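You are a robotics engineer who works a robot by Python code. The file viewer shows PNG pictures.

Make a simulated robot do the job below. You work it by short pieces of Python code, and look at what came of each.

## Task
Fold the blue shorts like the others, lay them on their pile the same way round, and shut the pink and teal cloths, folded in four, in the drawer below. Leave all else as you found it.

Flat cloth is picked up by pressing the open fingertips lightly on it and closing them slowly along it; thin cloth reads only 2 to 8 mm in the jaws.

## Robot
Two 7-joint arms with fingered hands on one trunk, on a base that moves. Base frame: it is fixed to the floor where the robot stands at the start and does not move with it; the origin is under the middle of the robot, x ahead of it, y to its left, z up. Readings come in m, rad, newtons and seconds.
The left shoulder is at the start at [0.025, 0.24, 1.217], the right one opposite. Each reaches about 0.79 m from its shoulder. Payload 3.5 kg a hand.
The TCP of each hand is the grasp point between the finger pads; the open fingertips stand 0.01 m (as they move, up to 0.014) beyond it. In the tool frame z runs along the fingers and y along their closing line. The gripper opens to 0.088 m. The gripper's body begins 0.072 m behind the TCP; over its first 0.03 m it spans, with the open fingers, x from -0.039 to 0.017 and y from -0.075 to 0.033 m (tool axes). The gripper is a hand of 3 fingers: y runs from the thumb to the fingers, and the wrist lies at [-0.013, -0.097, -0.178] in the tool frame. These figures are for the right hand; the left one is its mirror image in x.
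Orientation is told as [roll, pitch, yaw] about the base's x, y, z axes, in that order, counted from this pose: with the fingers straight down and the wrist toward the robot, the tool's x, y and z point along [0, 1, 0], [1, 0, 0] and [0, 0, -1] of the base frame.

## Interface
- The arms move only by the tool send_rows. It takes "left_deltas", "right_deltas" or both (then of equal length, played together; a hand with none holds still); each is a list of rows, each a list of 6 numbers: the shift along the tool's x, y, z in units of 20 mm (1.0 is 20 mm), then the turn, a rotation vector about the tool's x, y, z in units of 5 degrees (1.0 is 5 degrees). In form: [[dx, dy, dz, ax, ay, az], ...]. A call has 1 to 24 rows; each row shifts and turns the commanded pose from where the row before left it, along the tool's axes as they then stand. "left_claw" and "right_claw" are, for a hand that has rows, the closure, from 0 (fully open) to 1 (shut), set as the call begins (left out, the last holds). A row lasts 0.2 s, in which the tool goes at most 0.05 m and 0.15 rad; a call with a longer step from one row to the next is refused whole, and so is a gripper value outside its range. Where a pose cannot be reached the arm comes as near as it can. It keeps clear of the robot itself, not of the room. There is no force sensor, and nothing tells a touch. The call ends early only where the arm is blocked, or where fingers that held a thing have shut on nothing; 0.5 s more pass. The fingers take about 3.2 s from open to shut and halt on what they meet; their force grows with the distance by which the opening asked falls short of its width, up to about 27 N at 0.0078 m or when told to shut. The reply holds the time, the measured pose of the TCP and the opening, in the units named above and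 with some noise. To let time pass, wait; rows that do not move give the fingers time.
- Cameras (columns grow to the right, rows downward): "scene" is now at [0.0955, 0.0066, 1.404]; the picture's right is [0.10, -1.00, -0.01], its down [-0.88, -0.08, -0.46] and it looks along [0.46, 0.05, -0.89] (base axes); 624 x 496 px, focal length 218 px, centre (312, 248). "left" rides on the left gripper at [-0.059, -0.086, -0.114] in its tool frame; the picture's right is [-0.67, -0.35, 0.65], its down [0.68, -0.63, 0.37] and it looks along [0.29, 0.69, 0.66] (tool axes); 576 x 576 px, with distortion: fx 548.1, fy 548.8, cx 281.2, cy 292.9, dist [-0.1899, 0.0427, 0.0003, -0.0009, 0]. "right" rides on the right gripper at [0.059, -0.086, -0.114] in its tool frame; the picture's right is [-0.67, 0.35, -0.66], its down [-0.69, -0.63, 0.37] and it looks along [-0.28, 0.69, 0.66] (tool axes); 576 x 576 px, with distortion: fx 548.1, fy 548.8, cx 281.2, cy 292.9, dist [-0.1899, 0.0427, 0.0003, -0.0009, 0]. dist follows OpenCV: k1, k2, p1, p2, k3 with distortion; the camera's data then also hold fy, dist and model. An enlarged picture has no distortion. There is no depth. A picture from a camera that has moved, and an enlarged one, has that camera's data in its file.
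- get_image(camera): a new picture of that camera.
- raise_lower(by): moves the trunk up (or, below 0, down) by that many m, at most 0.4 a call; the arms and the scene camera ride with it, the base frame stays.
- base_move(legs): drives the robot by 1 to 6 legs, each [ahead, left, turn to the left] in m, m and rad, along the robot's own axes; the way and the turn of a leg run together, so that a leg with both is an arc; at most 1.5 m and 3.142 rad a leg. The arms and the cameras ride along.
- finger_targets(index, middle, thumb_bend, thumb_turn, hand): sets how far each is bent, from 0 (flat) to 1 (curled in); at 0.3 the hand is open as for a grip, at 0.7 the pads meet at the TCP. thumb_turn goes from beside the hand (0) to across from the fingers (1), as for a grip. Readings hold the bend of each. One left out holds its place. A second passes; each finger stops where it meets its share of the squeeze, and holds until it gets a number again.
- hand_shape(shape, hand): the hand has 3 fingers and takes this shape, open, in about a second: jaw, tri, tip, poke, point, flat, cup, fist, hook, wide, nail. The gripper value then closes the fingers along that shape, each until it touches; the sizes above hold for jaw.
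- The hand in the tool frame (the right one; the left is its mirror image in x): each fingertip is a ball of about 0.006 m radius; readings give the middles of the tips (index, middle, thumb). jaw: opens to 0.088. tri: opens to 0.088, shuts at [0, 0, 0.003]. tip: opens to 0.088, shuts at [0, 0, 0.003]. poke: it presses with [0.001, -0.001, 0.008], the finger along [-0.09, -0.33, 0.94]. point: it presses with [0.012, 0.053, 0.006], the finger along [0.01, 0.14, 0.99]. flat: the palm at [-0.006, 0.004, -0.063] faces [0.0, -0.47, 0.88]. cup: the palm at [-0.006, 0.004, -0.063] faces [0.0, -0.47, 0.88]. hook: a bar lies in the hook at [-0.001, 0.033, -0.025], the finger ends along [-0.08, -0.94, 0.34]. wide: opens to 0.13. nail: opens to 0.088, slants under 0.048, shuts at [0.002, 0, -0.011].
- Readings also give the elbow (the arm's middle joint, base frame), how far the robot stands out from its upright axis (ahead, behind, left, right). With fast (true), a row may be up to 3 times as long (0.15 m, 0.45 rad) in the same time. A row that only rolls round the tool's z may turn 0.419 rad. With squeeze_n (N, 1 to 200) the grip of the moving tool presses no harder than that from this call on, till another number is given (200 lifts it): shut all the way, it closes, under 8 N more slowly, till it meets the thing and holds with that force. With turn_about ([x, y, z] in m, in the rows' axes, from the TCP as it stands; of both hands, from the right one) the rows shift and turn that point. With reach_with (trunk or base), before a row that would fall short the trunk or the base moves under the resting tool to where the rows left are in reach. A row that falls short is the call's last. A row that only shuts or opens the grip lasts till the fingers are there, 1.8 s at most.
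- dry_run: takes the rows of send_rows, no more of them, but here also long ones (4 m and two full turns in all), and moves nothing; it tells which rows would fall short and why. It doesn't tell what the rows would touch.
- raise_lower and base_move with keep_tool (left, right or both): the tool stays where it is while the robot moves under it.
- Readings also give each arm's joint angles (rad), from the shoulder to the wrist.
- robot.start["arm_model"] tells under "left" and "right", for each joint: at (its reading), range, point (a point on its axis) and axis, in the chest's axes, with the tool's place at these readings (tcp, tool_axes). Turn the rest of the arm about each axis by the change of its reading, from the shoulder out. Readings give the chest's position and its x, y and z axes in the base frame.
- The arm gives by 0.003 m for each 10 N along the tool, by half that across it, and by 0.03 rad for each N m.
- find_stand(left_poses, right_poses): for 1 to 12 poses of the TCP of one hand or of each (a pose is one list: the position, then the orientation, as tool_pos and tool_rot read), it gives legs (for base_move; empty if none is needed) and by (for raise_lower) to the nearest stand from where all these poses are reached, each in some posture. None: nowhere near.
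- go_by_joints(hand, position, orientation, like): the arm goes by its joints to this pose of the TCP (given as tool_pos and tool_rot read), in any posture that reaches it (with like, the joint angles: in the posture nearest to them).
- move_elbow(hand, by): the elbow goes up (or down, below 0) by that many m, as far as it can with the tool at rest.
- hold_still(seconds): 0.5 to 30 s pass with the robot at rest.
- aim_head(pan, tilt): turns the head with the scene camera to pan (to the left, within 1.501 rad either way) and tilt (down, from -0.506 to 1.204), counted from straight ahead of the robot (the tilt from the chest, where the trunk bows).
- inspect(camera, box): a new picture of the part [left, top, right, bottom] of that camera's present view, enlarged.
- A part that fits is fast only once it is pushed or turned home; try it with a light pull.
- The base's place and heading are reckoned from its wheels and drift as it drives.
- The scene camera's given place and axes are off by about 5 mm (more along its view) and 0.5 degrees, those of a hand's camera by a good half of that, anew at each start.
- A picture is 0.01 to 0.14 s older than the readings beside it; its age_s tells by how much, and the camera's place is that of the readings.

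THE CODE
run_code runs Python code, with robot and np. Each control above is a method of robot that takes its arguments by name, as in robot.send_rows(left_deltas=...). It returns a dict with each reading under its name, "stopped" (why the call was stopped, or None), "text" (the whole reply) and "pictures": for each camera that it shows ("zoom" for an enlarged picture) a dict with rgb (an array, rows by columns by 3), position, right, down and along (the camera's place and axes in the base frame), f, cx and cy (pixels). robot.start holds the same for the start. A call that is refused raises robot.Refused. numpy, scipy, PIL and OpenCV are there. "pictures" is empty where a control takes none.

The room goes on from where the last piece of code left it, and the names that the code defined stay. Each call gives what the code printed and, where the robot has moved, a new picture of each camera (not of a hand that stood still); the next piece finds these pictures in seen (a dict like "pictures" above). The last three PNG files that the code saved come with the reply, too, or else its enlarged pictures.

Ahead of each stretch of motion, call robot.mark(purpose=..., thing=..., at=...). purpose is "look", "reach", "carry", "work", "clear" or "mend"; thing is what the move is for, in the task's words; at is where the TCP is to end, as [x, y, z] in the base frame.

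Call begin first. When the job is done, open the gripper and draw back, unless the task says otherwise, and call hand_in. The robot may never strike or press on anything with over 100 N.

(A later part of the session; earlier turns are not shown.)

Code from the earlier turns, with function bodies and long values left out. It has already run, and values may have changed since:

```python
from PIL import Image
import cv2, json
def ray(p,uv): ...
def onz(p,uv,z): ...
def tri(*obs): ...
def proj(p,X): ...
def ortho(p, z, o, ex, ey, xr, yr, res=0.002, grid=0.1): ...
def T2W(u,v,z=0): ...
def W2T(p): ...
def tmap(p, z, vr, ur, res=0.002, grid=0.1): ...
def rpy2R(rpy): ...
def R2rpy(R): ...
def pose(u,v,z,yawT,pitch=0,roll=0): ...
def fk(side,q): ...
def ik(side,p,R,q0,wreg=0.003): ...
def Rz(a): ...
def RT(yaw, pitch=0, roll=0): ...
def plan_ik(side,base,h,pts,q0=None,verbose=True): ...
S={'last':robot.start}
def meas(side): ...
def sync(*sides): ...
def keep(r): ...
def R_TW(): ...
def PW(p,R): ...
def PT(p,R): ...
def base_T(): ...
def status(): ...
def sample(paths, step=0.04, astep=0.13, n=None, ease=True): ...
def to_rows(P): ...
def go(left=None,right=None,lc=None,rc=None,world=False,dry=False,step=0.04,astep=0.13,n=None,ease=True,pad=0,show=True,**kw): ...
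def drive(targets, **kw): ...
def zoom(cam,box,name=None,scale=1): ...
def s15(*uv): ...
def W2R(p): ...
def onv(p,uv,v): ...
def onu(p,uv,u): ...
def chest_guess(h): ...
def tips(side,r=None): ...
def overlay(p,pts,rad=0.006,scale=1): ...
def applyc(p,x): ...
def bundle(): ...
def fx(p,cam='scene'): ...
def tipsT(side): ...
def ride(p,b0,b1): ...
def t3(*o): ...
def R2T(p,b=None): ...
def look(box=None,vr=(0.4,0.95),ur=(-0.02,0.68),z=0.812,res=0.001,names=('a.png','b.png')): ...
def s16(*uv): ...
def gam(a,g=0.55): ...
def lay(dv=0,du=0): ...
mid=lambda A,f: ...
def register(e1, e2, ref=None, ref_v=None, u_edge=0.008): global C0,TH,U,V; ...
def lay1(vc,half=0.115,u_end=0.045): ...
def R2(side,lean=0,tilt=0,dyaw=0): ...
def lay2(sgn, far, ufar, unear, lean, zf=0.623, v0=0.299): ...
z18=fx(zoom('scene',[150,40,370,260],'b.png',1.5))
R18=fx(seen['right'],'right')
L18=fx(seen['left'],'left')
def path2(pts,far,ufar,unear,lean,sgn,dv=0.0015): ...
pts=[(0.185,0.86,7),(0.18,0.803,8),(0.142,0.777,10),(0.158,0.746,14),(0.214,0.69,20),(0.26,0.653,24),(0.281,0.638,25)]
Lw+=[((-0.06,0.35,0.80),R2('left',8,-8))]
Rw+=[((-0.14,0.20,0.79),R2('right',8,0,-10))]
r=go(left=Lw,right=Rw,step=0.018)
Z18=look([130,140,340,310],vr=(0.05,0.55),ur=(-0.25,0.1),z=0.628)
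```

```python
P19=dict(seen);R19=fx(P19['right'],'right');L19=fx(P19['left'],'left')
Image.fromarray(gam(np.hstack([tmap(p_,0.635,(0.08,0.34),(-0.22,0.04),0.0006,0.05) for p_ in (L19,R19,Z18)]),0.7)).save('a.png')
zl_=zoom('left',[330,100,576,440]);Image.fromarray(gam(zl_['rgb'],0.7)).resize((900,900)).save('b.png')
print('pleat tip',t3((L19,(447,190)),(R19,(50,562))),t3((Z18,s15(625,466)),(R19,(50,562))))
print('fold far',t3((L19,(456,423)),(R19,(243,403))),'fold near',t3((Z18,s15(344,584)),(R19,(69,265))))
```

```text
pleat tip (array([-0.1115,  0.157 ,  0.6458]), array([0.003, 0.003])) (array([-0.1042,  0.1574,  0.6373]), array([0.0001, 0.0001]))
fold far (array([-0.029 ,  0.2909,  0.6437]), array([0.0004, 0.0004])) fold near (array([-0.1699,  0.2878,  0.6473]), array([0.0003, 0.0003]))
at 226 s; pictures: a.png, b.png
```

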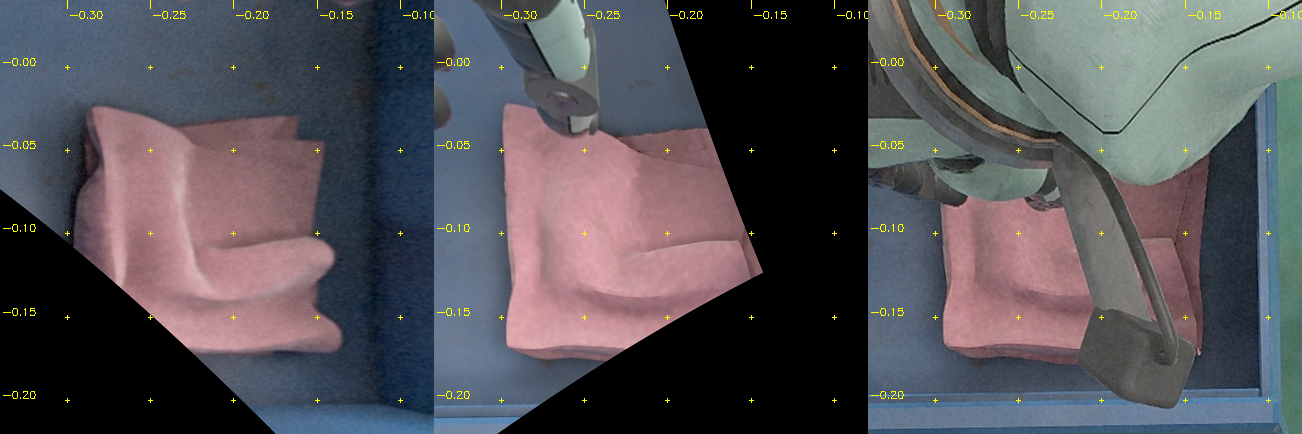

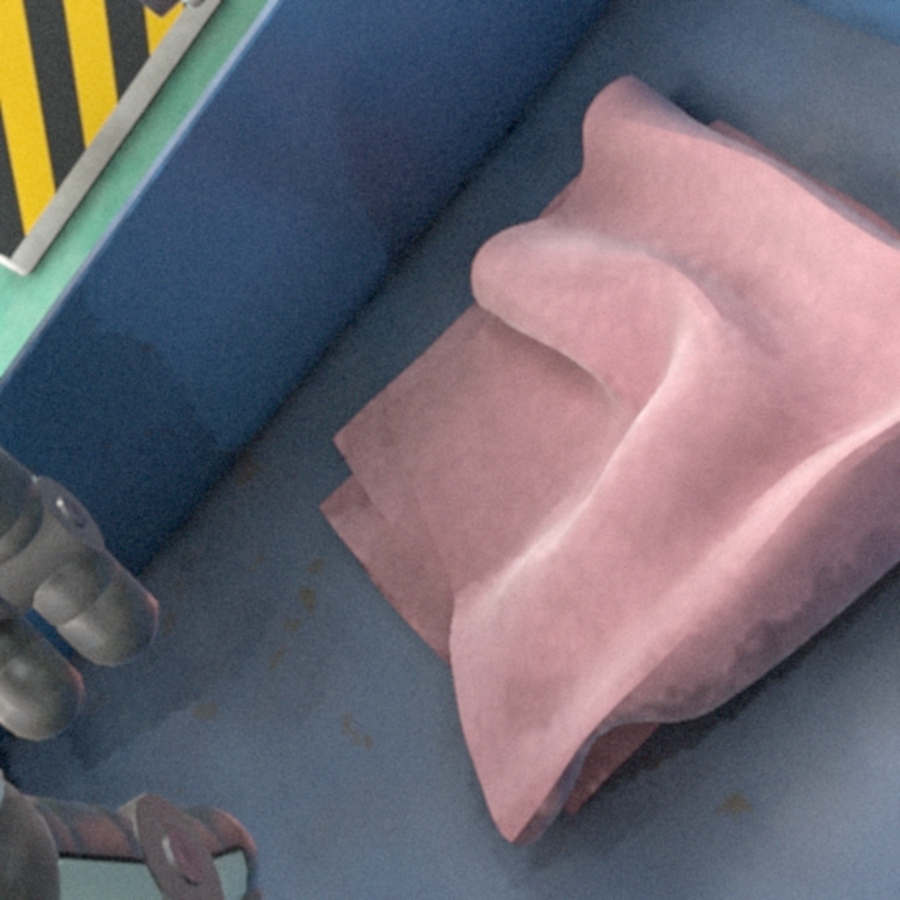

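```python
def spread_pose(thumb,span,yaw,z):
    d=np.array([np.cos(np.radians(yaw)),np.sin(np.radians(yaw))]);c_=np.array(thumb)+d*span/2;return ((c_[0],c_[1],z),RT(yaw))
for side,yw in (('right',-10),('right',0),('left',-10)):
    W=[spread_pose((-0.150,0.185),0.066,yw,0.70),spread_pose((-0.150,0.185),0.066,yw,0.632),spread_pose((-0.150,0.185),0.1,yw,0.632)]
    print(side,yw)
    if side=='right': r=go(right=W,dry=True)
    else: r=go(left=W,right=[((-0.14,-0.05,0.85),R2('right',8,0,-20))]*3,dry=True)
    plan_ik(side,base_T(),-0.258,W,np.array(S['last'][side+'_joint angles']))
```

```text
right -10
17 rows: every row is in reach
right fingertips at the last pose, as now bent (base frame): [[0.453, 0.041, 0.628], [0.441, 0.033, 0.628], [0.43, 0.068, 0.629]]
right [-0.1175  0.1793  0.7   ] err 0.0002 q [ 2.28  0.18 -1.8   1.83  1.73 -1.71  2.92] sh [-0.41 -0.16  0.97] elb [-0.13 -0.05  1.03] wr [-0.21  0.18  0.88]
right [-0.1175  0.1793  0.632 ] err 0.0000 q [ 2.14  0.09 -1.89  1.73  1.58 -1.67  2.95] sh [-0.4  -0.16  0.97] elb [-0.13 -0.03  0.98] wr [-0.22  0.18  0.81]
right [-0.1008  0.1763  0.632 ] err 0.0000 q [ 2.12  0.12 -1.89  1.71  1.56 -1.65  2.89] sh [-0.4  -0.16  0.97] elb [-0.13 -0.04  0.98] wr [-0.2   0.18  0.81]
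right 0
16 rows: every row is in reach
right fingertips at the last pose, as now bent (base frame): [[0.462, 0.049, 0.629], [0.452, 0.039, 0.628], [0.435, 0.071, 0.63]]
right [-0.117  0.185  0.7  ] err 0.0002 q [ 2.13  0.24 -1.69  1.87  1.59 -1.8   2.77] sh [-0.4  -0.16  0.97] elb [-0.12 -0.07  1.  ] wr [-0.21  0.17  0.88]
right [-0.117  0.185  0.632] err 0.0000 q [ 2.    0.17 -1.79  1.78  1.42 -1.75  2.78] sh [-0.4  -0.16  0.96] elb [-0.12 -0.06  0.95] wr [-0.21  0.17  0.81]
right [-0.1    0.185  0.632] err 0.0000 q [ 1.98  0.19 -1.78  1.74  1.4  -1.71  2.71] sh [-0.4  -0.16  0.96] elb [-0.12 -0.07  0.94] wr [-0.2   0.17  0.81]
left -10
16 rows: left hand would fall short: row 8, 9, 10, 11, 12, 13, 14, 16 (row 8: joint 4, 7 at its end (1 is at the shoulder); short by 0.01 m and 0.07 rad; the last pose is in reach with the trunk moved by 0.05 m; with reach_with the robot looks for a place from which the rows are in reach)
left fingertips at the last pose, as now bent (base frame): [[0.444, 0.036, 0.629], [0.457, 0.044, 0.628], [0.43, 0.068, 0.629]]
right fingertips at the last pose, as now bent (base frame): [[0.26, -0.06, 0.847], [0.265, -0.072, 0.848], [0.229, -0.077, 0.847]]
left [-0.1175  0.1793  0.7   ] err 0.0034 q [ 0.89  0.74 -0.7   2.49  1.28 -2.35  1.95] sh [-0.42  0.31  0.95] elb [-0.25  0.46  0.75] wr [-0.21  0.21  0.88]
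left [-0.1175  0.1793  0.632 ] err 0.0001 q [ 0.79  0.79 -0.85  2.4   0.89 -1.99  1.78] sh [-0.42  0.31  0.95] elb [-0.28  0.48  0.74] wr [-0.21  0.21  0.81]
left [-0.1008  0.1763  0.632 ] err 0.0000 q [ 0.82  0.78 -0.84  2.35  0.91 -1.96  1.74] sh [-0.42  0.31  0.95] elb [-0.27  0.48  0.74] wr [-0.19  0.21  0.81]
at 226 s; pictures: scene
```

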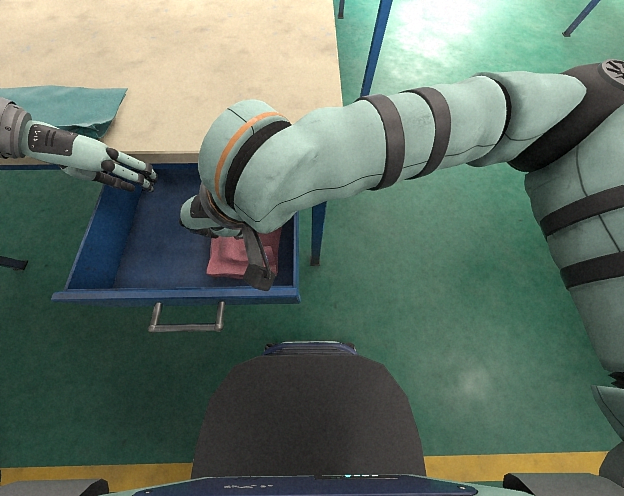

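```python
YW=-8;TH0=(-0.149,0.183)
robot.mark(purpose='mend',thing='pink cloth',at=[float(x) for x in T2W(-0.116,0.178,0.634)])
r=go(right=[spread_pose(TH0,0.066,12,0.73),spread_pose(TH0,0.066,YW,0.655)],rc=0.385,step=0.025)
print(tipsT('right'))
R20=fx(robot.get_image(camera='right')['pictures']['right'],'right')
im=tmap(R20,0.628,(0.08,0.34),(-0.22,0.04),0.0005,0.05)
for t_ in tipsT('right'): cv2.circle(im,(int((0.34-t_[1])/0.0005),int((0.04-t_[0])/0.0005)),12,(255,0,0),1)
Image.fromarray(gam(im,0.7)).save('a.png')
```

```text
left T [-0.0608  0.349   0.7989] cmd [-0.06  0.35  0.8 ] rpy [  7.9  -8.1 -89.6] w 0.0211 elbow [-0.335  0.595  0.984] q [0.85, 1.726, -0.435, 1.96, -1.096, 1.194, 1.545]
right T [-0.1168  0.1775  0.6543] cmd [-0.1163  0.1784  0.655 ] rpy [-0.   0.2 -7.4] w 0.0521 elbow [-0.115 -0.071  0.941] q [1.998, 0.202, -1.681, 1.822, 1.585, -1.981, 2.941]
base [-0.5556  0.0679  0.3084] chest [-0.4625  0.0696  0.9569] t 229.9 trunk [-0.058, 0.397]
[[-0.0838  0.1781  0.6509]
 [-0.0861  0.1646  0.6508]
 [-0.1509  0.1814  0.653 ]]
at 230 s; pictures: scene, right, a.png
```

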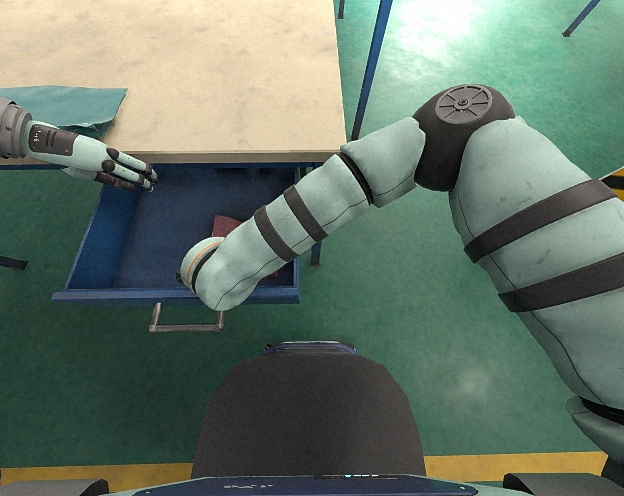

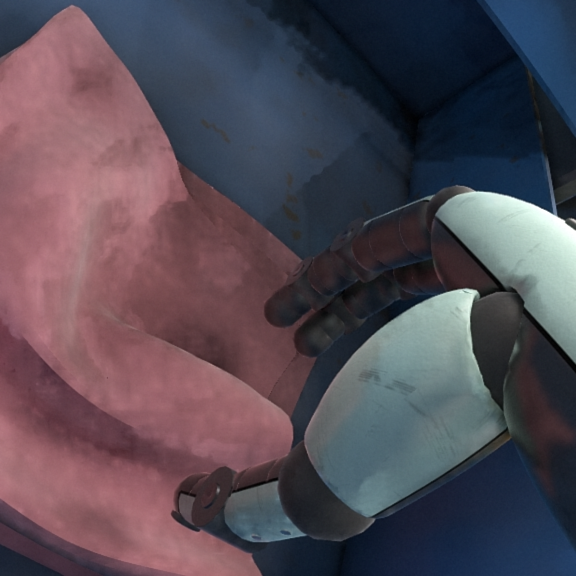

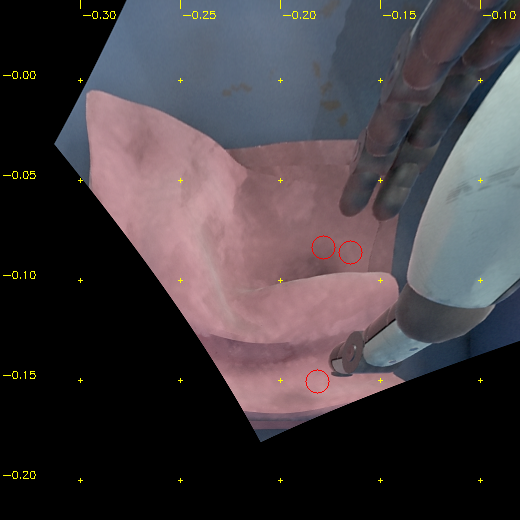

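```python
TH0=(-0.147,0.189)
for z in (0.635,0.632,0.629):
    r=go(right=[spread_pose(TH0,0.066,YW,z)],step=0.008,show=False)
    lag=W2T(meas('right')[0])[2]-z;print(z,lag,tipsT('right')[:,2])
    if lag>0.0012: break
ZC=z
```

```text
0.635 -0.000500000000000056 [0.6311 0.631  0.6332]
0.632 0.0007000000000000339 [0.6293 0.6292 0.6309]
0.629 0.0033999999999999586 [0.628  0.6291 0.6304]
at 232 s; pictures: scene, right
```

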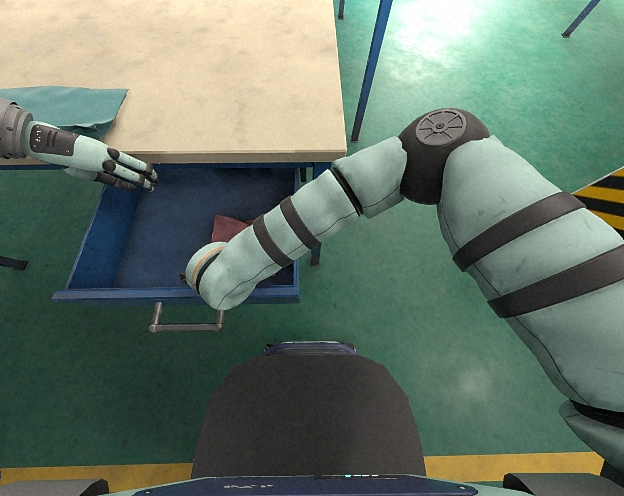

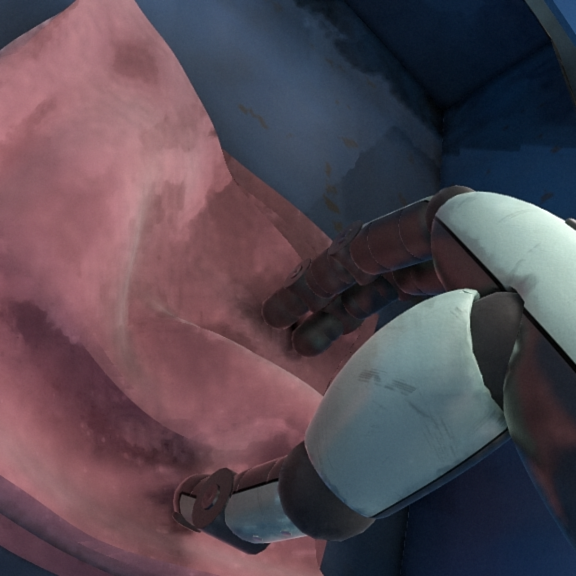

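```python
p_,R_=spread_pose(TH0,0.099,YW,0.6305)
r=go(right=[(p_,RT(YW,-1.5))],n=6,ease=False,pad=3,rc=0.0);print(tipsT('right'))
R21=fx(robot.get_image(camera='right')['pictures']['right'],'right')
Image.fromarray(gam(tmap(R21,0.626,(0.08,0.34),(-0.22,0.04),0.0005,0.05),0.7)).save('a.png')
```

```text
left T [-0.0609  0.3489  0.7991] cmd [-0.06  0.35  0.8 ] rpy [  7.9  -8.1 -89.6] w 0.0211 elbow [-0.335  0.595  0.984] q [0.85, 1.724, -0.435, 1.96, -1.096, 1.194, 1.545]
right T [-0.0978  0.1819  0.6308] cmd [-0.098   0.1821  0.6305] rpy [ 0.  -1.8 -7.8] w 0.0823 elbow [-0.117 -0.068  0.921] q [1.944, 0.171, -1.716, 1.726, 1.487, -1.944, 2.89]
base [-0.5556  0.0679  0.3084] chest [-0.4628  0.0696  0.957 ] t 234.1 trunk [-0.058, 0.397]
[[-0.048   0.1804  0.63  ]
 [-0.0509  0.1669  0.6294]
 [-0.1487  0.1887  0.6292]]
at 234 s; pictures: scene, right, a.png
```

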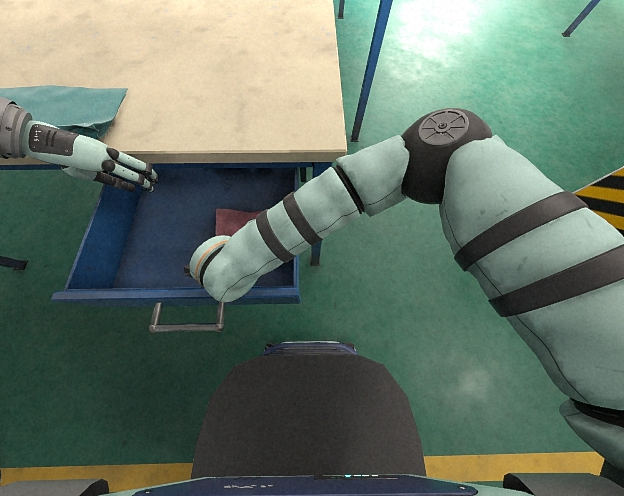

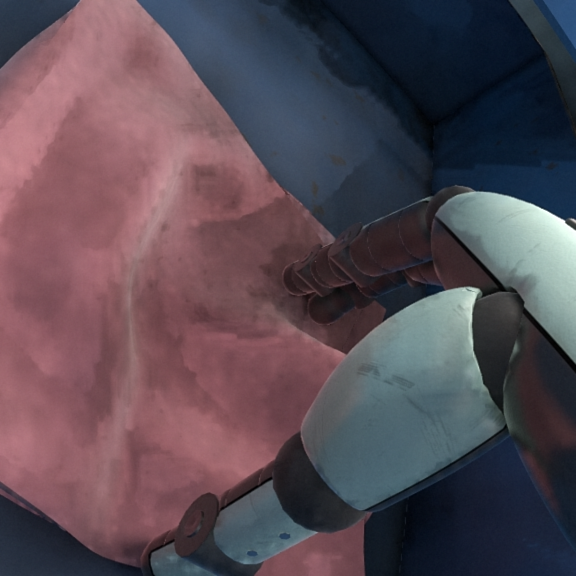

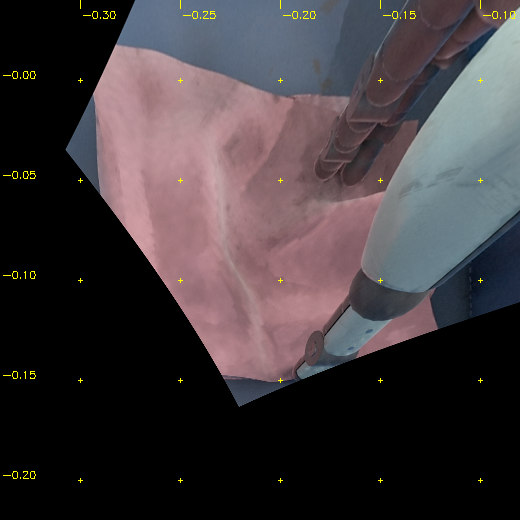

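```python
robot.mark(purpose='clear',thing='pink cloth',at=[float(x) for x in T2W(-0.12,-0.02,0.85)])
r=go(right=[((p_[0],p_[1],0.70),RT(YW+4)),((-0.105,0.15,0.79),RT(15)),((-0.11,0.0,0.85),RT(45))],rc=0.5,step=0.03)
Z18=look([130,140,340,310],vr=(0.05,0.55),ur=(-0.25,0.1),z=0.626)
for n in 'ab':Image.fromarray(gam(np.array(Image.open(n+'.png')),0.7)).save(n+'.png')
zl_=zoom('left',[300,130,576,460]);Image.fromarray(gam(zl_['rgb'],0.7)).resize((900,900)).save('c.png')
```

```text
left T [-0.0606  0.3488  0.7989] cmd [-0.06  0.35  0.8 ] rpy [  7.8  -8.1 -89.6] w 0.0211 elbow [-0.335  0.595  0.984] q [0.848, 1.723, -0.436, 1.957, -1.096, 1.196, 1.539]
right T [-0.1092 -0.0011  0.8496] cmd [-0.11  0.    0.85] rpy [-0.2  0.  45.3] w 0.0431 elbow [-0.177 -0.364  0.992] q [1.775, 1.23, -0.949, 2.445, 1.775, -1.503, 1.351]
base [-0.5556  0.0679  0.3084] chest [-0.4629  0.0686  0.9577] t 237.3 trunk [-0.058, 0.397]
at 237 s; pictures: scene, right, a.png, b.png, c.png
```

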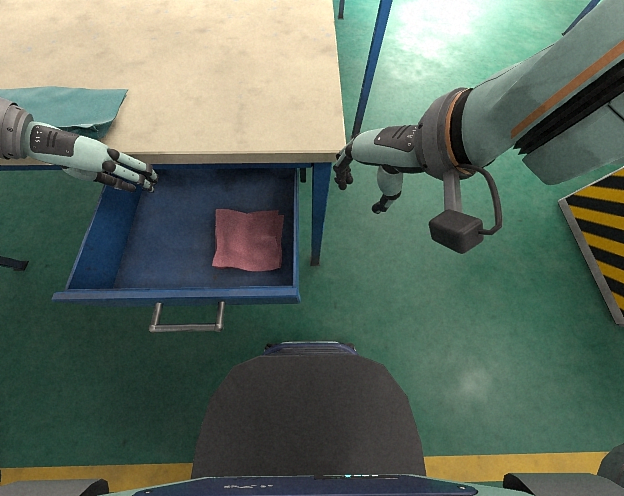

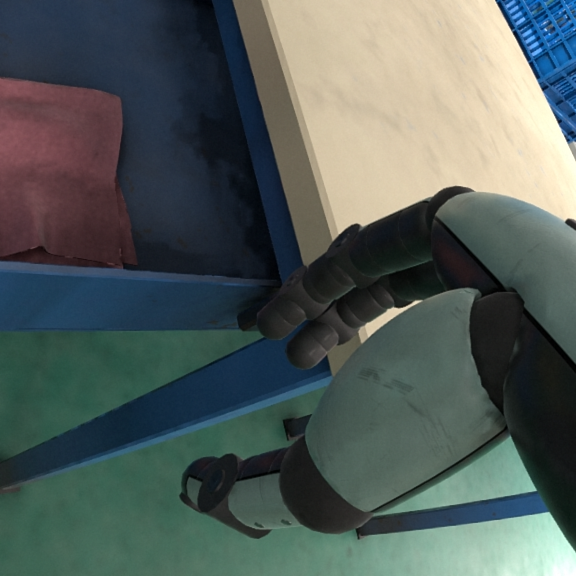

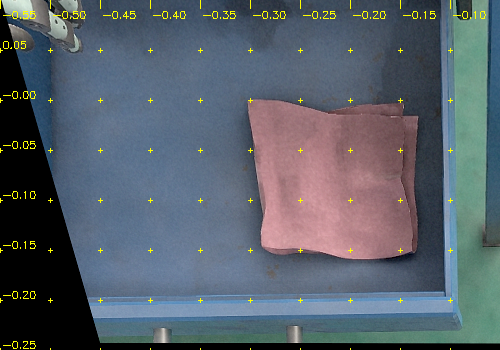

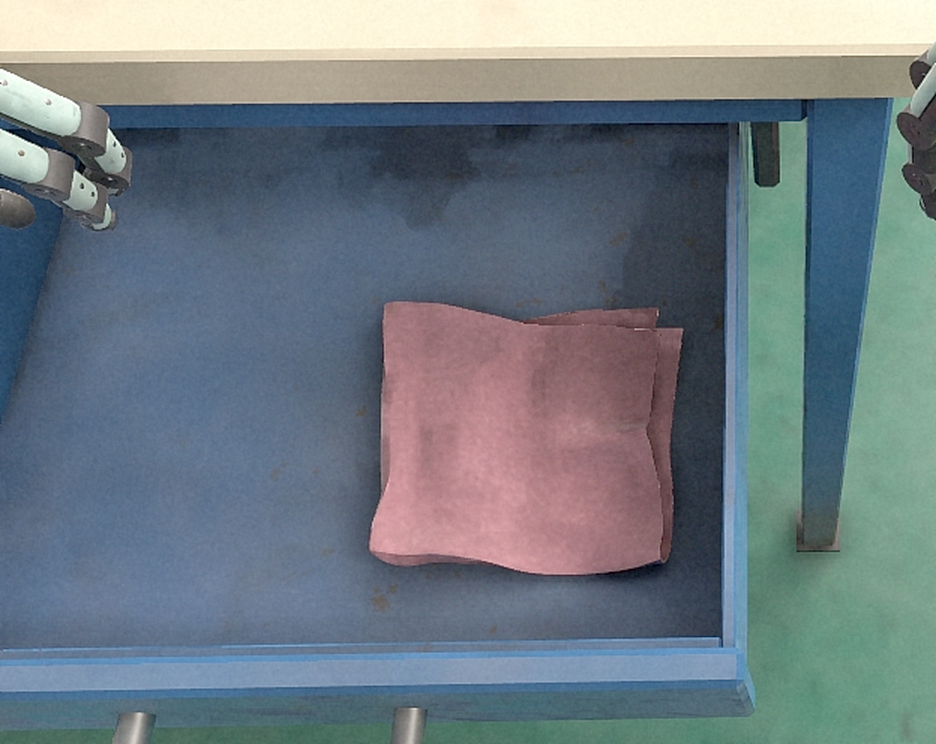

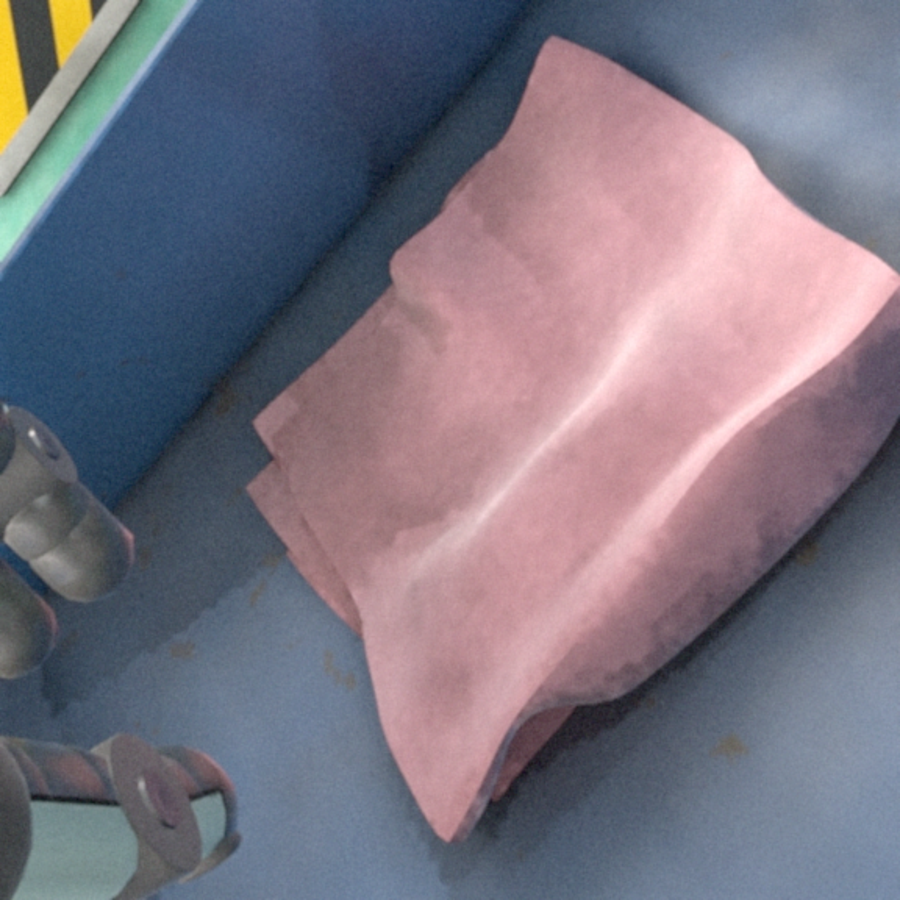

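```python
b=base_T()
def shift(W,bn): return [((p[0]+b[0]-bn[0],p[1]+b[1]-bn[1],p[2]),R) for p,R in W]
for bn in ((-0.563,0.55),(-0.563,0.58)):
  for ln in (8,12):
    Lw=[((-0.07,0.72,0.89),R2('left',8)),((0.03,0.62,0.875),R2('left',8)),((0.058,0.585,0.808),R2('left',6)),((0.045,0.585,0.965),R2('left',6)),((-0.146,0.43,0.93),R2('left',10,6))]
    Rw=[((-0.02,0.47,0.89),R2('right',8,0,-10)),((0.12,0.57,0.875),R2('right',ln)),((0.148,0.585,0.808),R2('right',ln)),((0.135,0.585,0.965),R2('right',ln)),((-0.056,0.43,0.93),R2('right',10,6))]
    L2,R2_=path2([(0.42,0.80,8),(0.46,0.777,10),(0.328,0.638,25),(0.305,0.66,22)],'right',-0.056,-0.146,10,-1)
    print(bn,ln)
    for sd,W in (('left',Lw+L2),('right',Rw+R2_)):
        q=np.array(S['last'][sd+'_joint angles']);cp,cR=W2R(S['last']['chest position']),Rz(-S['last']['robot x, y, heading'][2])@np.array(S['last']['chest axes']).T
        errs=[]
        for p_,R_ in W:
            q,e=ik(sd,cR.T@(np.array(p_)-[bn[0],bn[1],0]-cp),cR.T@R_,q);errs.append(round(e,4))
        print('  ',sd,errs,q.round(2))
```

```text
(-0.563, 0.55) 8
   left [np.float64(0.0001), np.float64(0.0001), np.float64(0.0), np.float64(0.0), np.float64(0.0001), np.float64(0.0), np.float64(0.0), np.float64(0.0001), np.float64(0.0)] [ 1.88 -0.14 -1.37  1.14 -2.37  1.46  2.77]
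   right [np.float64(0.0001), np.float64(0.0002), np.float64(0.0001), np.float64(0.0001), np.float64(0.0001), np.float64(0.0001), np.float64(0.0), np.float64(0.0001), np.float64(0.0)] [ 0.49  0.88  0.02  1.78  2.27 -1.56 -0.88]
(-0.563, 0.55) 12
   left [np.float64(0.0001), np.float64(0.0001), np.float64(0.0), np.float64(0.0), np.float64(0.0001), np.float64(0.0), np.float64(0.0), np.float64(0.0001), np.float64(0.0)] [ 1.88 -0.14 -1.37  1.14 -2.37  1.46  2.77]
   right [np.float64(0.0001), np.float64(0.0001), np.float64(0.0), np.float64(0.0001), np.float64(0.0001), np.float64(0.0001), np.float64(0.0), np.float64(0.0001), np.float64(0.0)] [ 0.49  0.93 -0.02  1.78  2.29 -1.49 -0.92]
(-0.563, 0.58) 8
   left [np.float64(0.0001), np.float64(0.0001), np.float64(0.0), np.float64(0.0), np.float64(0.0001), np.float64(0.0), np.float64(0.0), np.float64(0.0002), np.float64(0.0)] [ 1.92 -0.26 -1.35  0.92 -2.31  1.42  2.69]
   right [np.float64(0.0001), np.float64(0.0001), np.float64(0.0), np.float64(0.0001), np.float64(0.0001), np.float64(0.0001), np.float64(0.0), np.float64(0.0001), np.float64(0.0)] [ 0.47  0.88  0.09  1.72  2.34 -1.66 -0.9 ]
(-0.563, 0.58) 12
   left [np.float64(0.0001), np.float64(0.0001), np.float64(0.0), np.float64(0.0), np.float64(0.0001), np.float64(0.0), np.float64(0.0), np.float64(0.0002), np.float64(0.0)] [ 1.92 -0.26 -1.35  0.92 -2.31  1.42  2.69]
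   right [np.float64(0.0001), np.float64(0.0001), np.float64(0.0), np.float64(0.0001), np.float64(0.0001), np.float64(0.0001), np.float64(0.0), np.float64(0.0001), np.float64(0.0)] [ 0.47  0.94  0.05  1.72  2.36 -1.58 -0.95]
at 237 s; pictures: none, as the robot has not moved
```

```python
bn=(-0.565,0.55)
Lw=shift([((-0.07,0.76,0.89),R2('left',8))],bn);Rw=shift([((-0.03,0.42,0.89),R2('right',8,0,-15))],bn)
r=go(left=Lw,right=Rw,dry=True)
robot.mark(purpose='reach',thing='teal cloth',at=[float(x) for x in T2W(0.148,0.585,0.808)])
if 'every row is in reach' in r['text']:
    r=go(left=Lw,right=Rw,lc=0.565,rc=0.565,step=0.03)
    r=drive([(bn[0],bn[1],0.3)])
    Z19=look([180,60,480,320],vr=(0.05,0.85),ur=(-0.3,0.25),z=0.803)
```

```text
5 rows: every row is in reach
left fingertips at the last pose, as now bent (base frame): [[0.527, 0.083, 0.886], [0.537, 0.072, 0.887], [0.556, 0.102, 0.887]]
right fingertips at the last pose, as now bent (base frame): [[0.339, -0.151, 0.886], [0.346, -0.163, 0.887], [0.291, -0.181, 0.886]]
left T [-0.0608  0.2776  0.8893] cmd [-0.0606  0.2779  0.89  ] rpy [  8.   -0.1 -89.9] w 0.037 elbow [-0.269  0.57   0.981] q [1.388, 1.534, -0.539, 2.033, -1.475, 1.513, 1.986]
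right T [-0.0194 -0.0633  0.8896] cmd [-0.0206 -0.0621  0.89  ] rpy [-7.5 -2.2 75.1] w 0.0374 elbow [-0.202 -0.392  0.969] q [1.581, 1.307, -0.693, 2.025, 2.182, -1.428, 0.183]
base [-0.5556  0.0679  0.3084] chest [-0.4623  0.0681  0.9568] t 239.4 trunk [-0.058, 0.397]
legs [[-0.007  0.482 -0.   ]]
left T [-0.0696  0.7655  0.8891] cmd [-0.0696  0.7655  0.8891] rpy [  8.   -0.2 -89.5] w 0.037 elbow [-0.279  1.056  0.981] q [1.386, 1.534, -0.539, 2.033, -1.475, 1.513, 1.986]
right T [-0.0258  0.4249  0.8896] cmd [-0.0258  0.4249  0.8896] rpy [-7.5 -2.1 75.5] w 0.0374 elbow [-0.206  0.095  0.969] q [1.581, 1.307, -0.695, 2.025, 2.182, -1.428, 0.183]
base [-0.5657  0.5552  0.8813] chest [-0.4696  0.5532  0.9568] t 242.6 trunk [-0.058, 0.397]
at 243 s; pictures: scene, right, left, b.png, a.png
```

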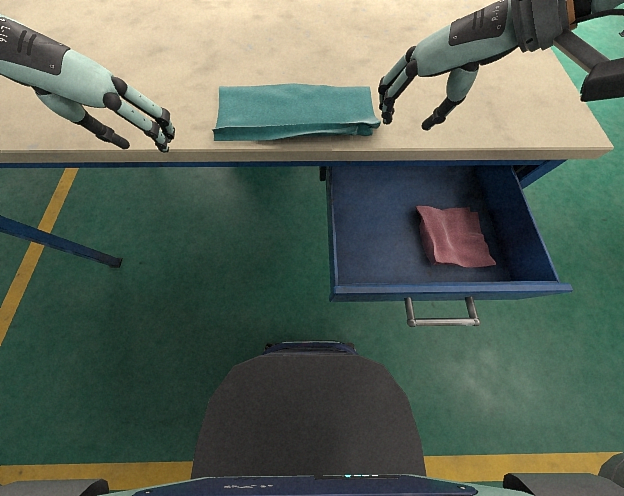

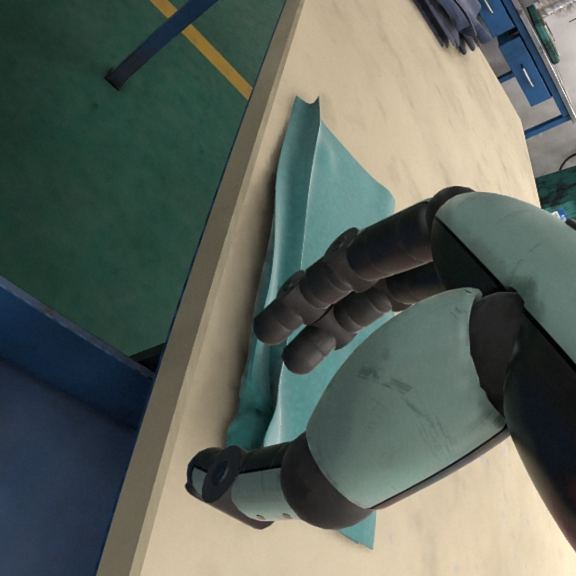

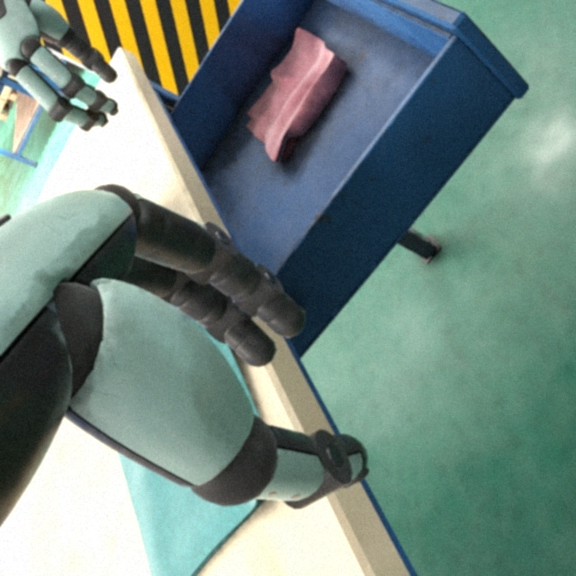

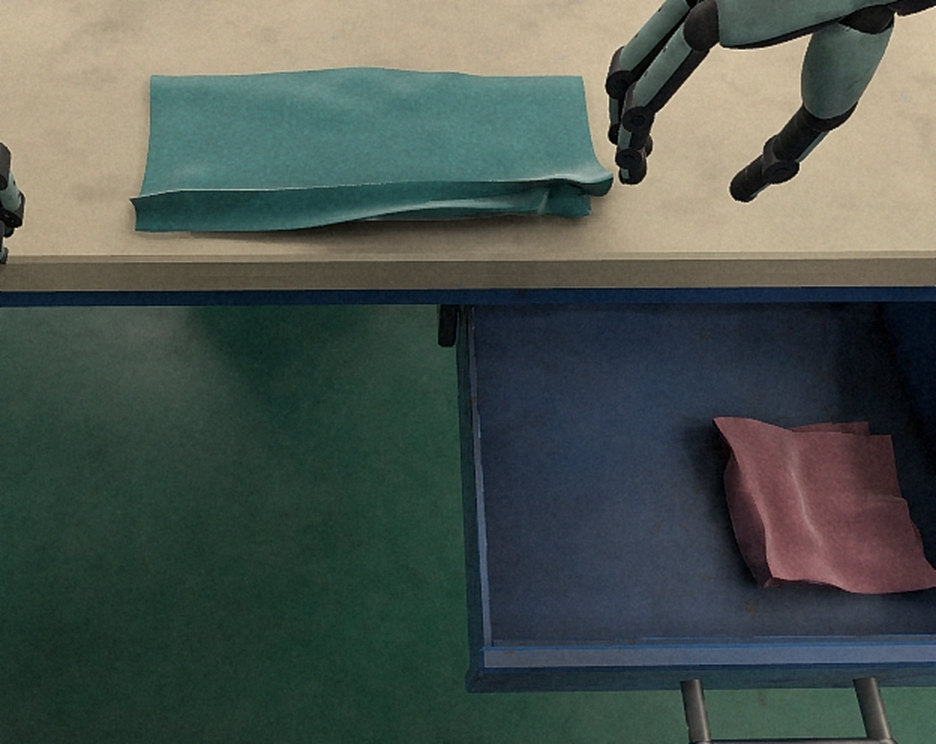

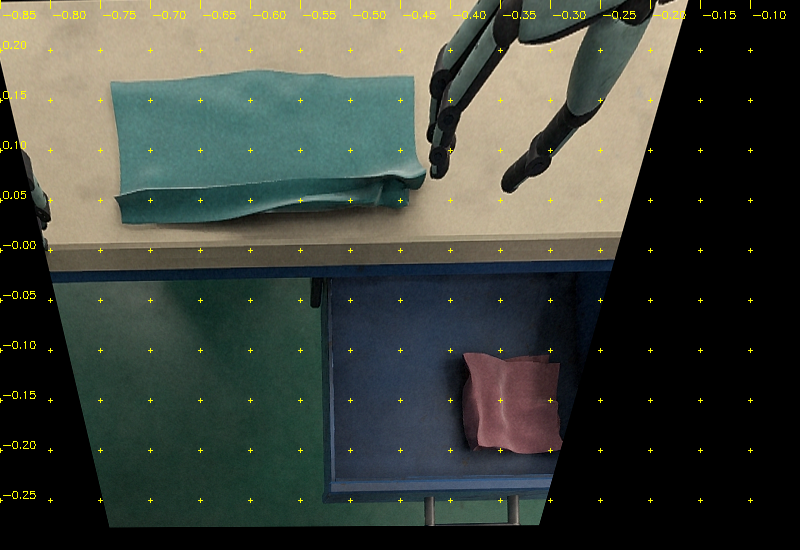

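```python
zD2=fx(zoom('scene',[310,150,590,340]))
print('drawer left wall',W2T(onz(fx(seen['scene']),(333,170),0.71)),W2T(onz(fx(seen['scene']),(337,284),0.71)),'handle',W2T(onz(fx(seen['scene']),(412,323),0.668)),W2T(onz(fx(seen['scene']),(477,321),0.668)))
UN,UF=0.066,0.153
Lw=[((0.03,0.63,0.875),R2('left',7,0,1)),((UN,0.5835,0.84),R2('left',6,0,1))];Rw=[((0.125,0.555,0.875),R2('right',9,0,-2)),((UF,0.5865,0.84),R2('right',9,0,1))]
Ld=[((UN,0.5835,0.808),R2('left',6,0,1))];Rd=[((UF,0.5865,0.808),R2('right',9,0,1))]
r=go(left=Lw+Ld+[((UN-0.015,0.59,0.965),R2('left',6))],right=Rw+Rd+[((UF-0.015,0.59,0.965),R2('right',9))],dry=True)
if 'every row is in reach' in r['text']:
    r=go(left=Lw,right=Rw,step=0.025,show=False)
    r=go(left=Ld,right=Rd,step=0.008);print(tipsT('left'),tipsT('right'))
    Z19=look([190,40,400,170],vr=(0.38,0.8),ur=(-0.03,0.25),z=0.803)
```

```text
drawer left wall [0.0431 0.5051 0.71  ] [-0.2109  0.505   0.71  ] handle [-0.2764  0.3597  0.668 ] [-0.2721  0.2343  0.668 ]
15 rows: every row is in reach
left fingertips at the last pose, as now bent (base frame): [[0.828, 0.202, 0.962], [0.838, 0.191, 0.962], [0.868, 0.232, 0.962]]
right fingertips at the last pose, as now bent (base frame): [[0.924, 0.172, 0.96], [0.933, 0.161, 0.962], [0.888, 0.134, 0.963]]
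left T [0.0657 0.583  0.8112] cmd [0.066  0.5835 0.808 ] rpy [  6.3  -0.1 -89.1] w 0.0372 elbow [-0.131  0.89   0.928] q [1.71, 0.791, -0.927, 1.431, -1.855, 1.449, 2.07]
right T [0.1512 0.5863 0.8116] cmd [0.153  0.5865 0.808 ] rpy [-9.3 -0.4 91. ] w 0.0374 elbow [-0.107  0.336  0.939] q [1.85, 0.433, -0.819, 0.763, 2.046, -1.532, -0.546]
base [-0.5657  0.5552  0.8813] chest [-0.4706  0.5526  0.9574] t 247.7 trunk [-0.058, 0.397]
[[0.0614 0.5575 0.808 ]
 [0.0768 0.5584 0.8081]
 [0.0654 0.6089 0.8079]] [[0.1472 0.6108 0.8077]
 [0.1603 0.612  0.8099]
 [0.1519 0.5605 0.8087]]
at 248 s; pictures: scene, right, left, b.png, a.png
```

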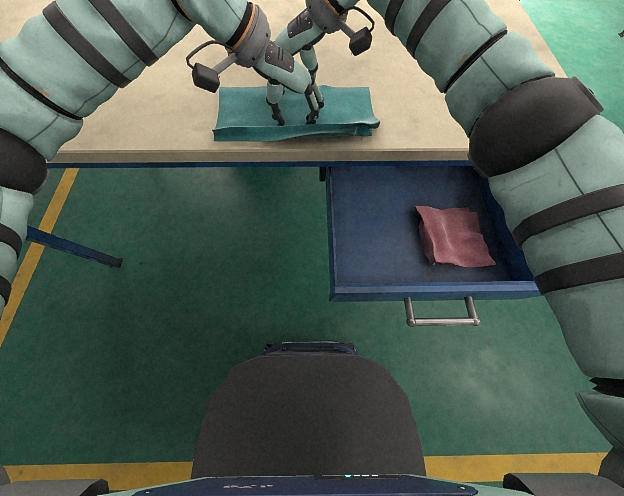

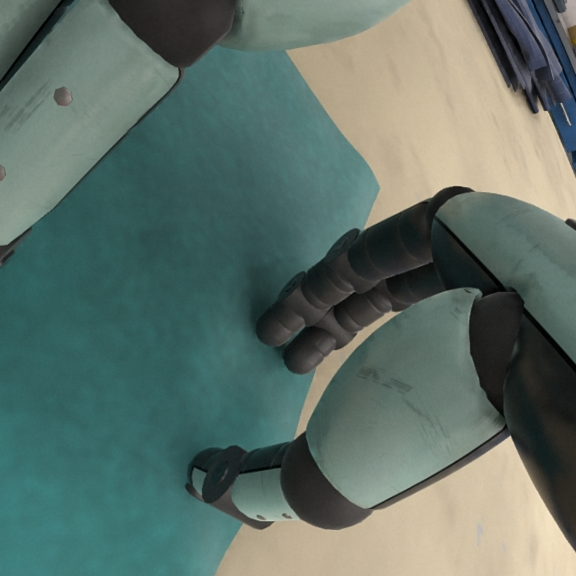

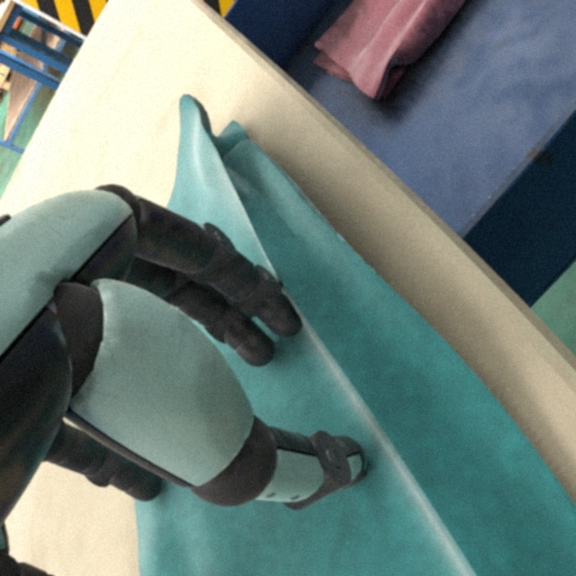

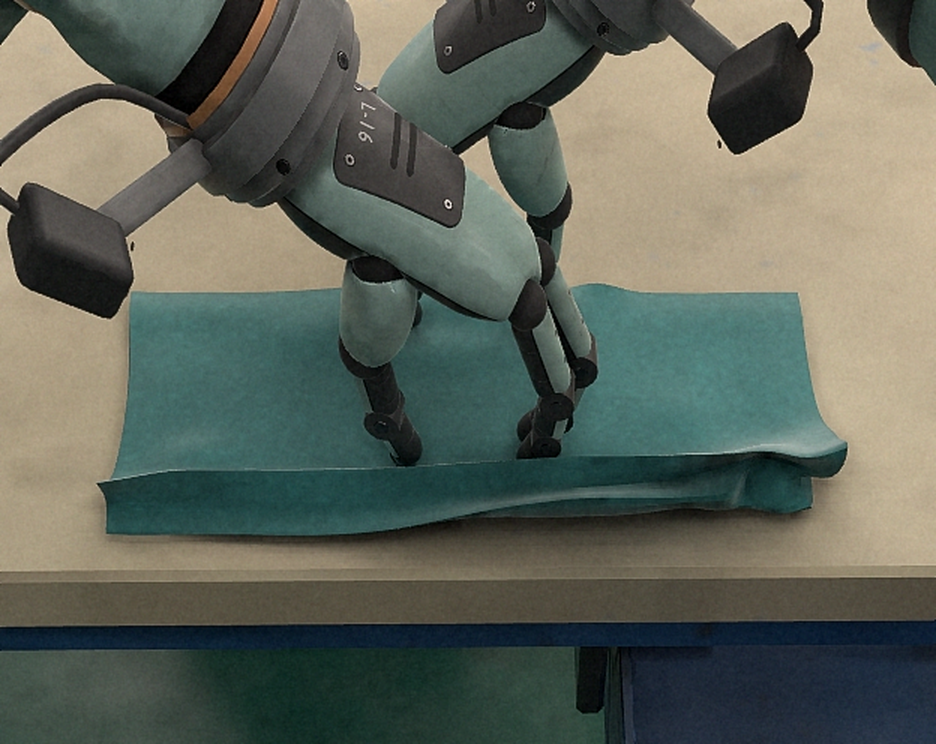

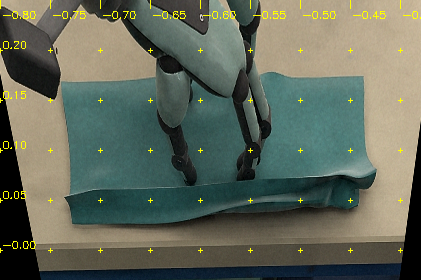

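```python
robot.mark(purpose='work',thing='teal cloth',at=[float(x) for x in T2W(UF,0.595,0.808)])
r=go(left=[((UN,0.5905,0.808),R2('left',6,0,1))],right=[((UF,0.5965,0.808),R2('right',9,0,1))],n=6,ease=False,pad=3,lc=1.0,rc=1.0)
print(tipsT('left'),tipsT('right'))
Z19=look([190,40,400,170],vr=(0.38,0.8),ur=(-0.03,0.25),z=0.803)
```

```text
left T [0.0653 0.5895 0.8118] cmd [0.066  0.5905 0.808 ] rpy [  6.3   0.1 -89.1] w 0.0 elbow [-0.132  0.895  0.928] q [1.707, 0.806, -0.923, 1.44, -1.85, 1.456, 2.061]
right T [0.151 0.597 0.812] cmd [0.153  0.5965 0.808 ] rpy [-9.2 -0.2 91. ] w 0.0 elbow [-0.107  0.348  0.942] q [1.873, 0.396, -0.82, 0.716, 2.037, -1.529, -0.555]
base [-0.5657  0.5552  0.8813] chest [-0.4707  0.5526  0.957 ] t 250.0 trunk [-0.058, 0.397]
[[0.0608 0.5877 0.8074]
 [0.0757 0.587  0.8094]
 [0.0659 0.5989 0.8087]] [[0.1463 0.6    0.808 ]
 [0.1607 0.5997 0.8101]
 [0.152  0.5871 0.8088]]
at 250 s; pictures: scene, right, left, b.png, a.png
```

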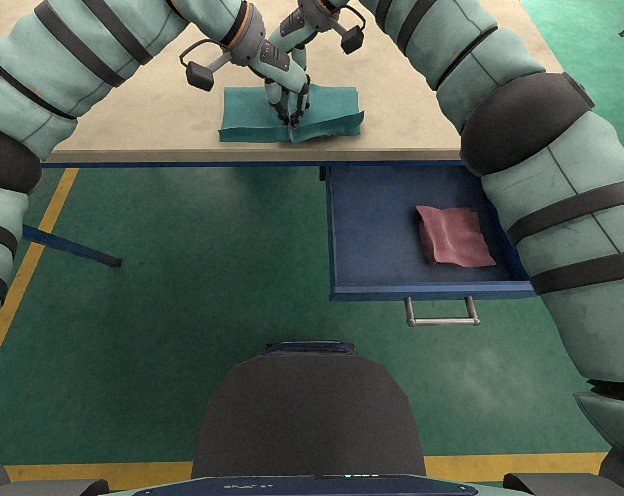

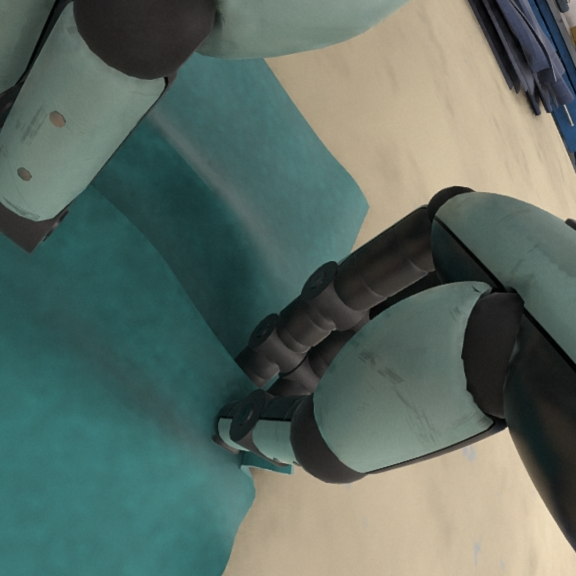

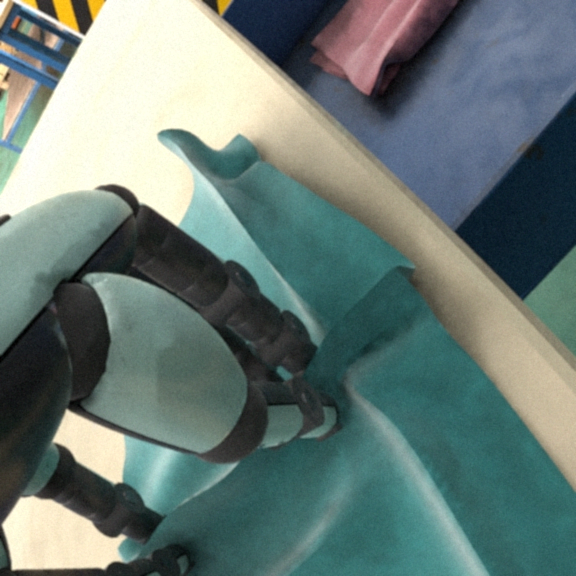

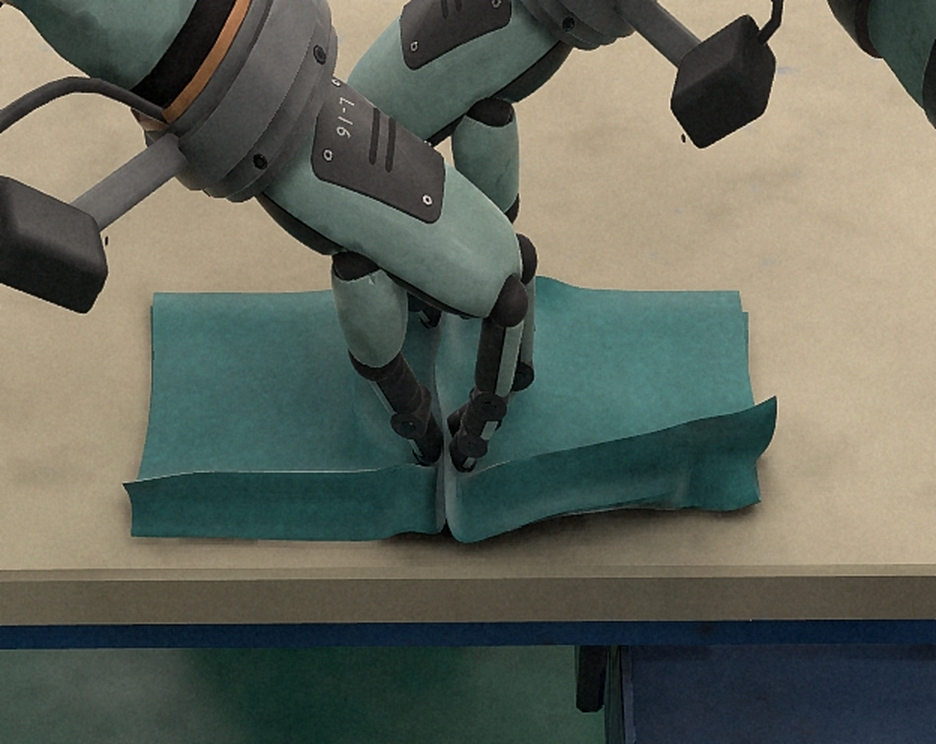

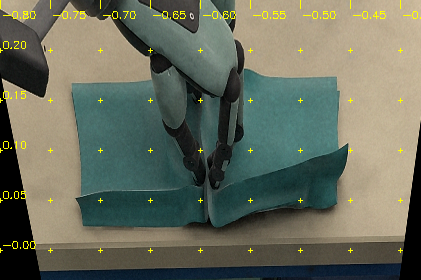

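```python
S_=UF-UN
Lw=[((UN-0.001,0.5905,0.88),R2('left',6)),((UN-0.016,0.585,0.965),R2('left',6)),((-0.055,0.53,0.972),R2('left',8,3)),((-0.138,0.44,0.91),R2('left',10,6))]
Rw=[((p_[0]+S_,p_[1]+0.005,p_[2]),R2('right',9.5,t_)) for (p_,_),t_ in zip(Lw,(0,0,3,6))]
r=go(left=Lw,right=Rw,dry=True)
if 'every row is in reach' in r['text']:
    r=go(left=Lw,right=Rw,step=0.02)
    z20=fx(zoom('scene',[300,50,540,290],'b.png',1.5))
```

```text
13 rows: every row is in reach
left fingertips at the last pose, as now bent (base frame): [[0.607, 0.258, 0.906], [0.617, 0.248, 0.907], [0.619, 0.262, 0.908]]
right fingertips at the last pose, as now bent (base frame): [[0.674, 0.202, 0.906], [0.682, 0.191, 0.908], [0.667, 0.19, 0.906]]
left T [-0.1381  0.4395  0.9101] cmd [-0.138  0.44   0.91 ] rpy [  9.8   5.8 -90. ] w 0.0 elbow [-0.116  0.791  1.017] q [2.089, 0.552, -0.984, 1.888, -2.073, 1.606, 2.857]
right T [-0.0518  0.4455  0.9098] cmd [-0.051  0.445  0.91 ] rpy [-9.5 -6.2 90.1] w 0.0 elbow [-0.194  0.106  0.947] q [1.515, 1.215, -0.531, 2.03, 2.323, -1.518, 0.024]
base [-0.5657  0.5552  0.8813] chest [-0.4692  0.5514  0.9568] t 256.2 trunk [-0.058, 0.397]
at 256 s; pictures: scene, right, left, b.png
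```

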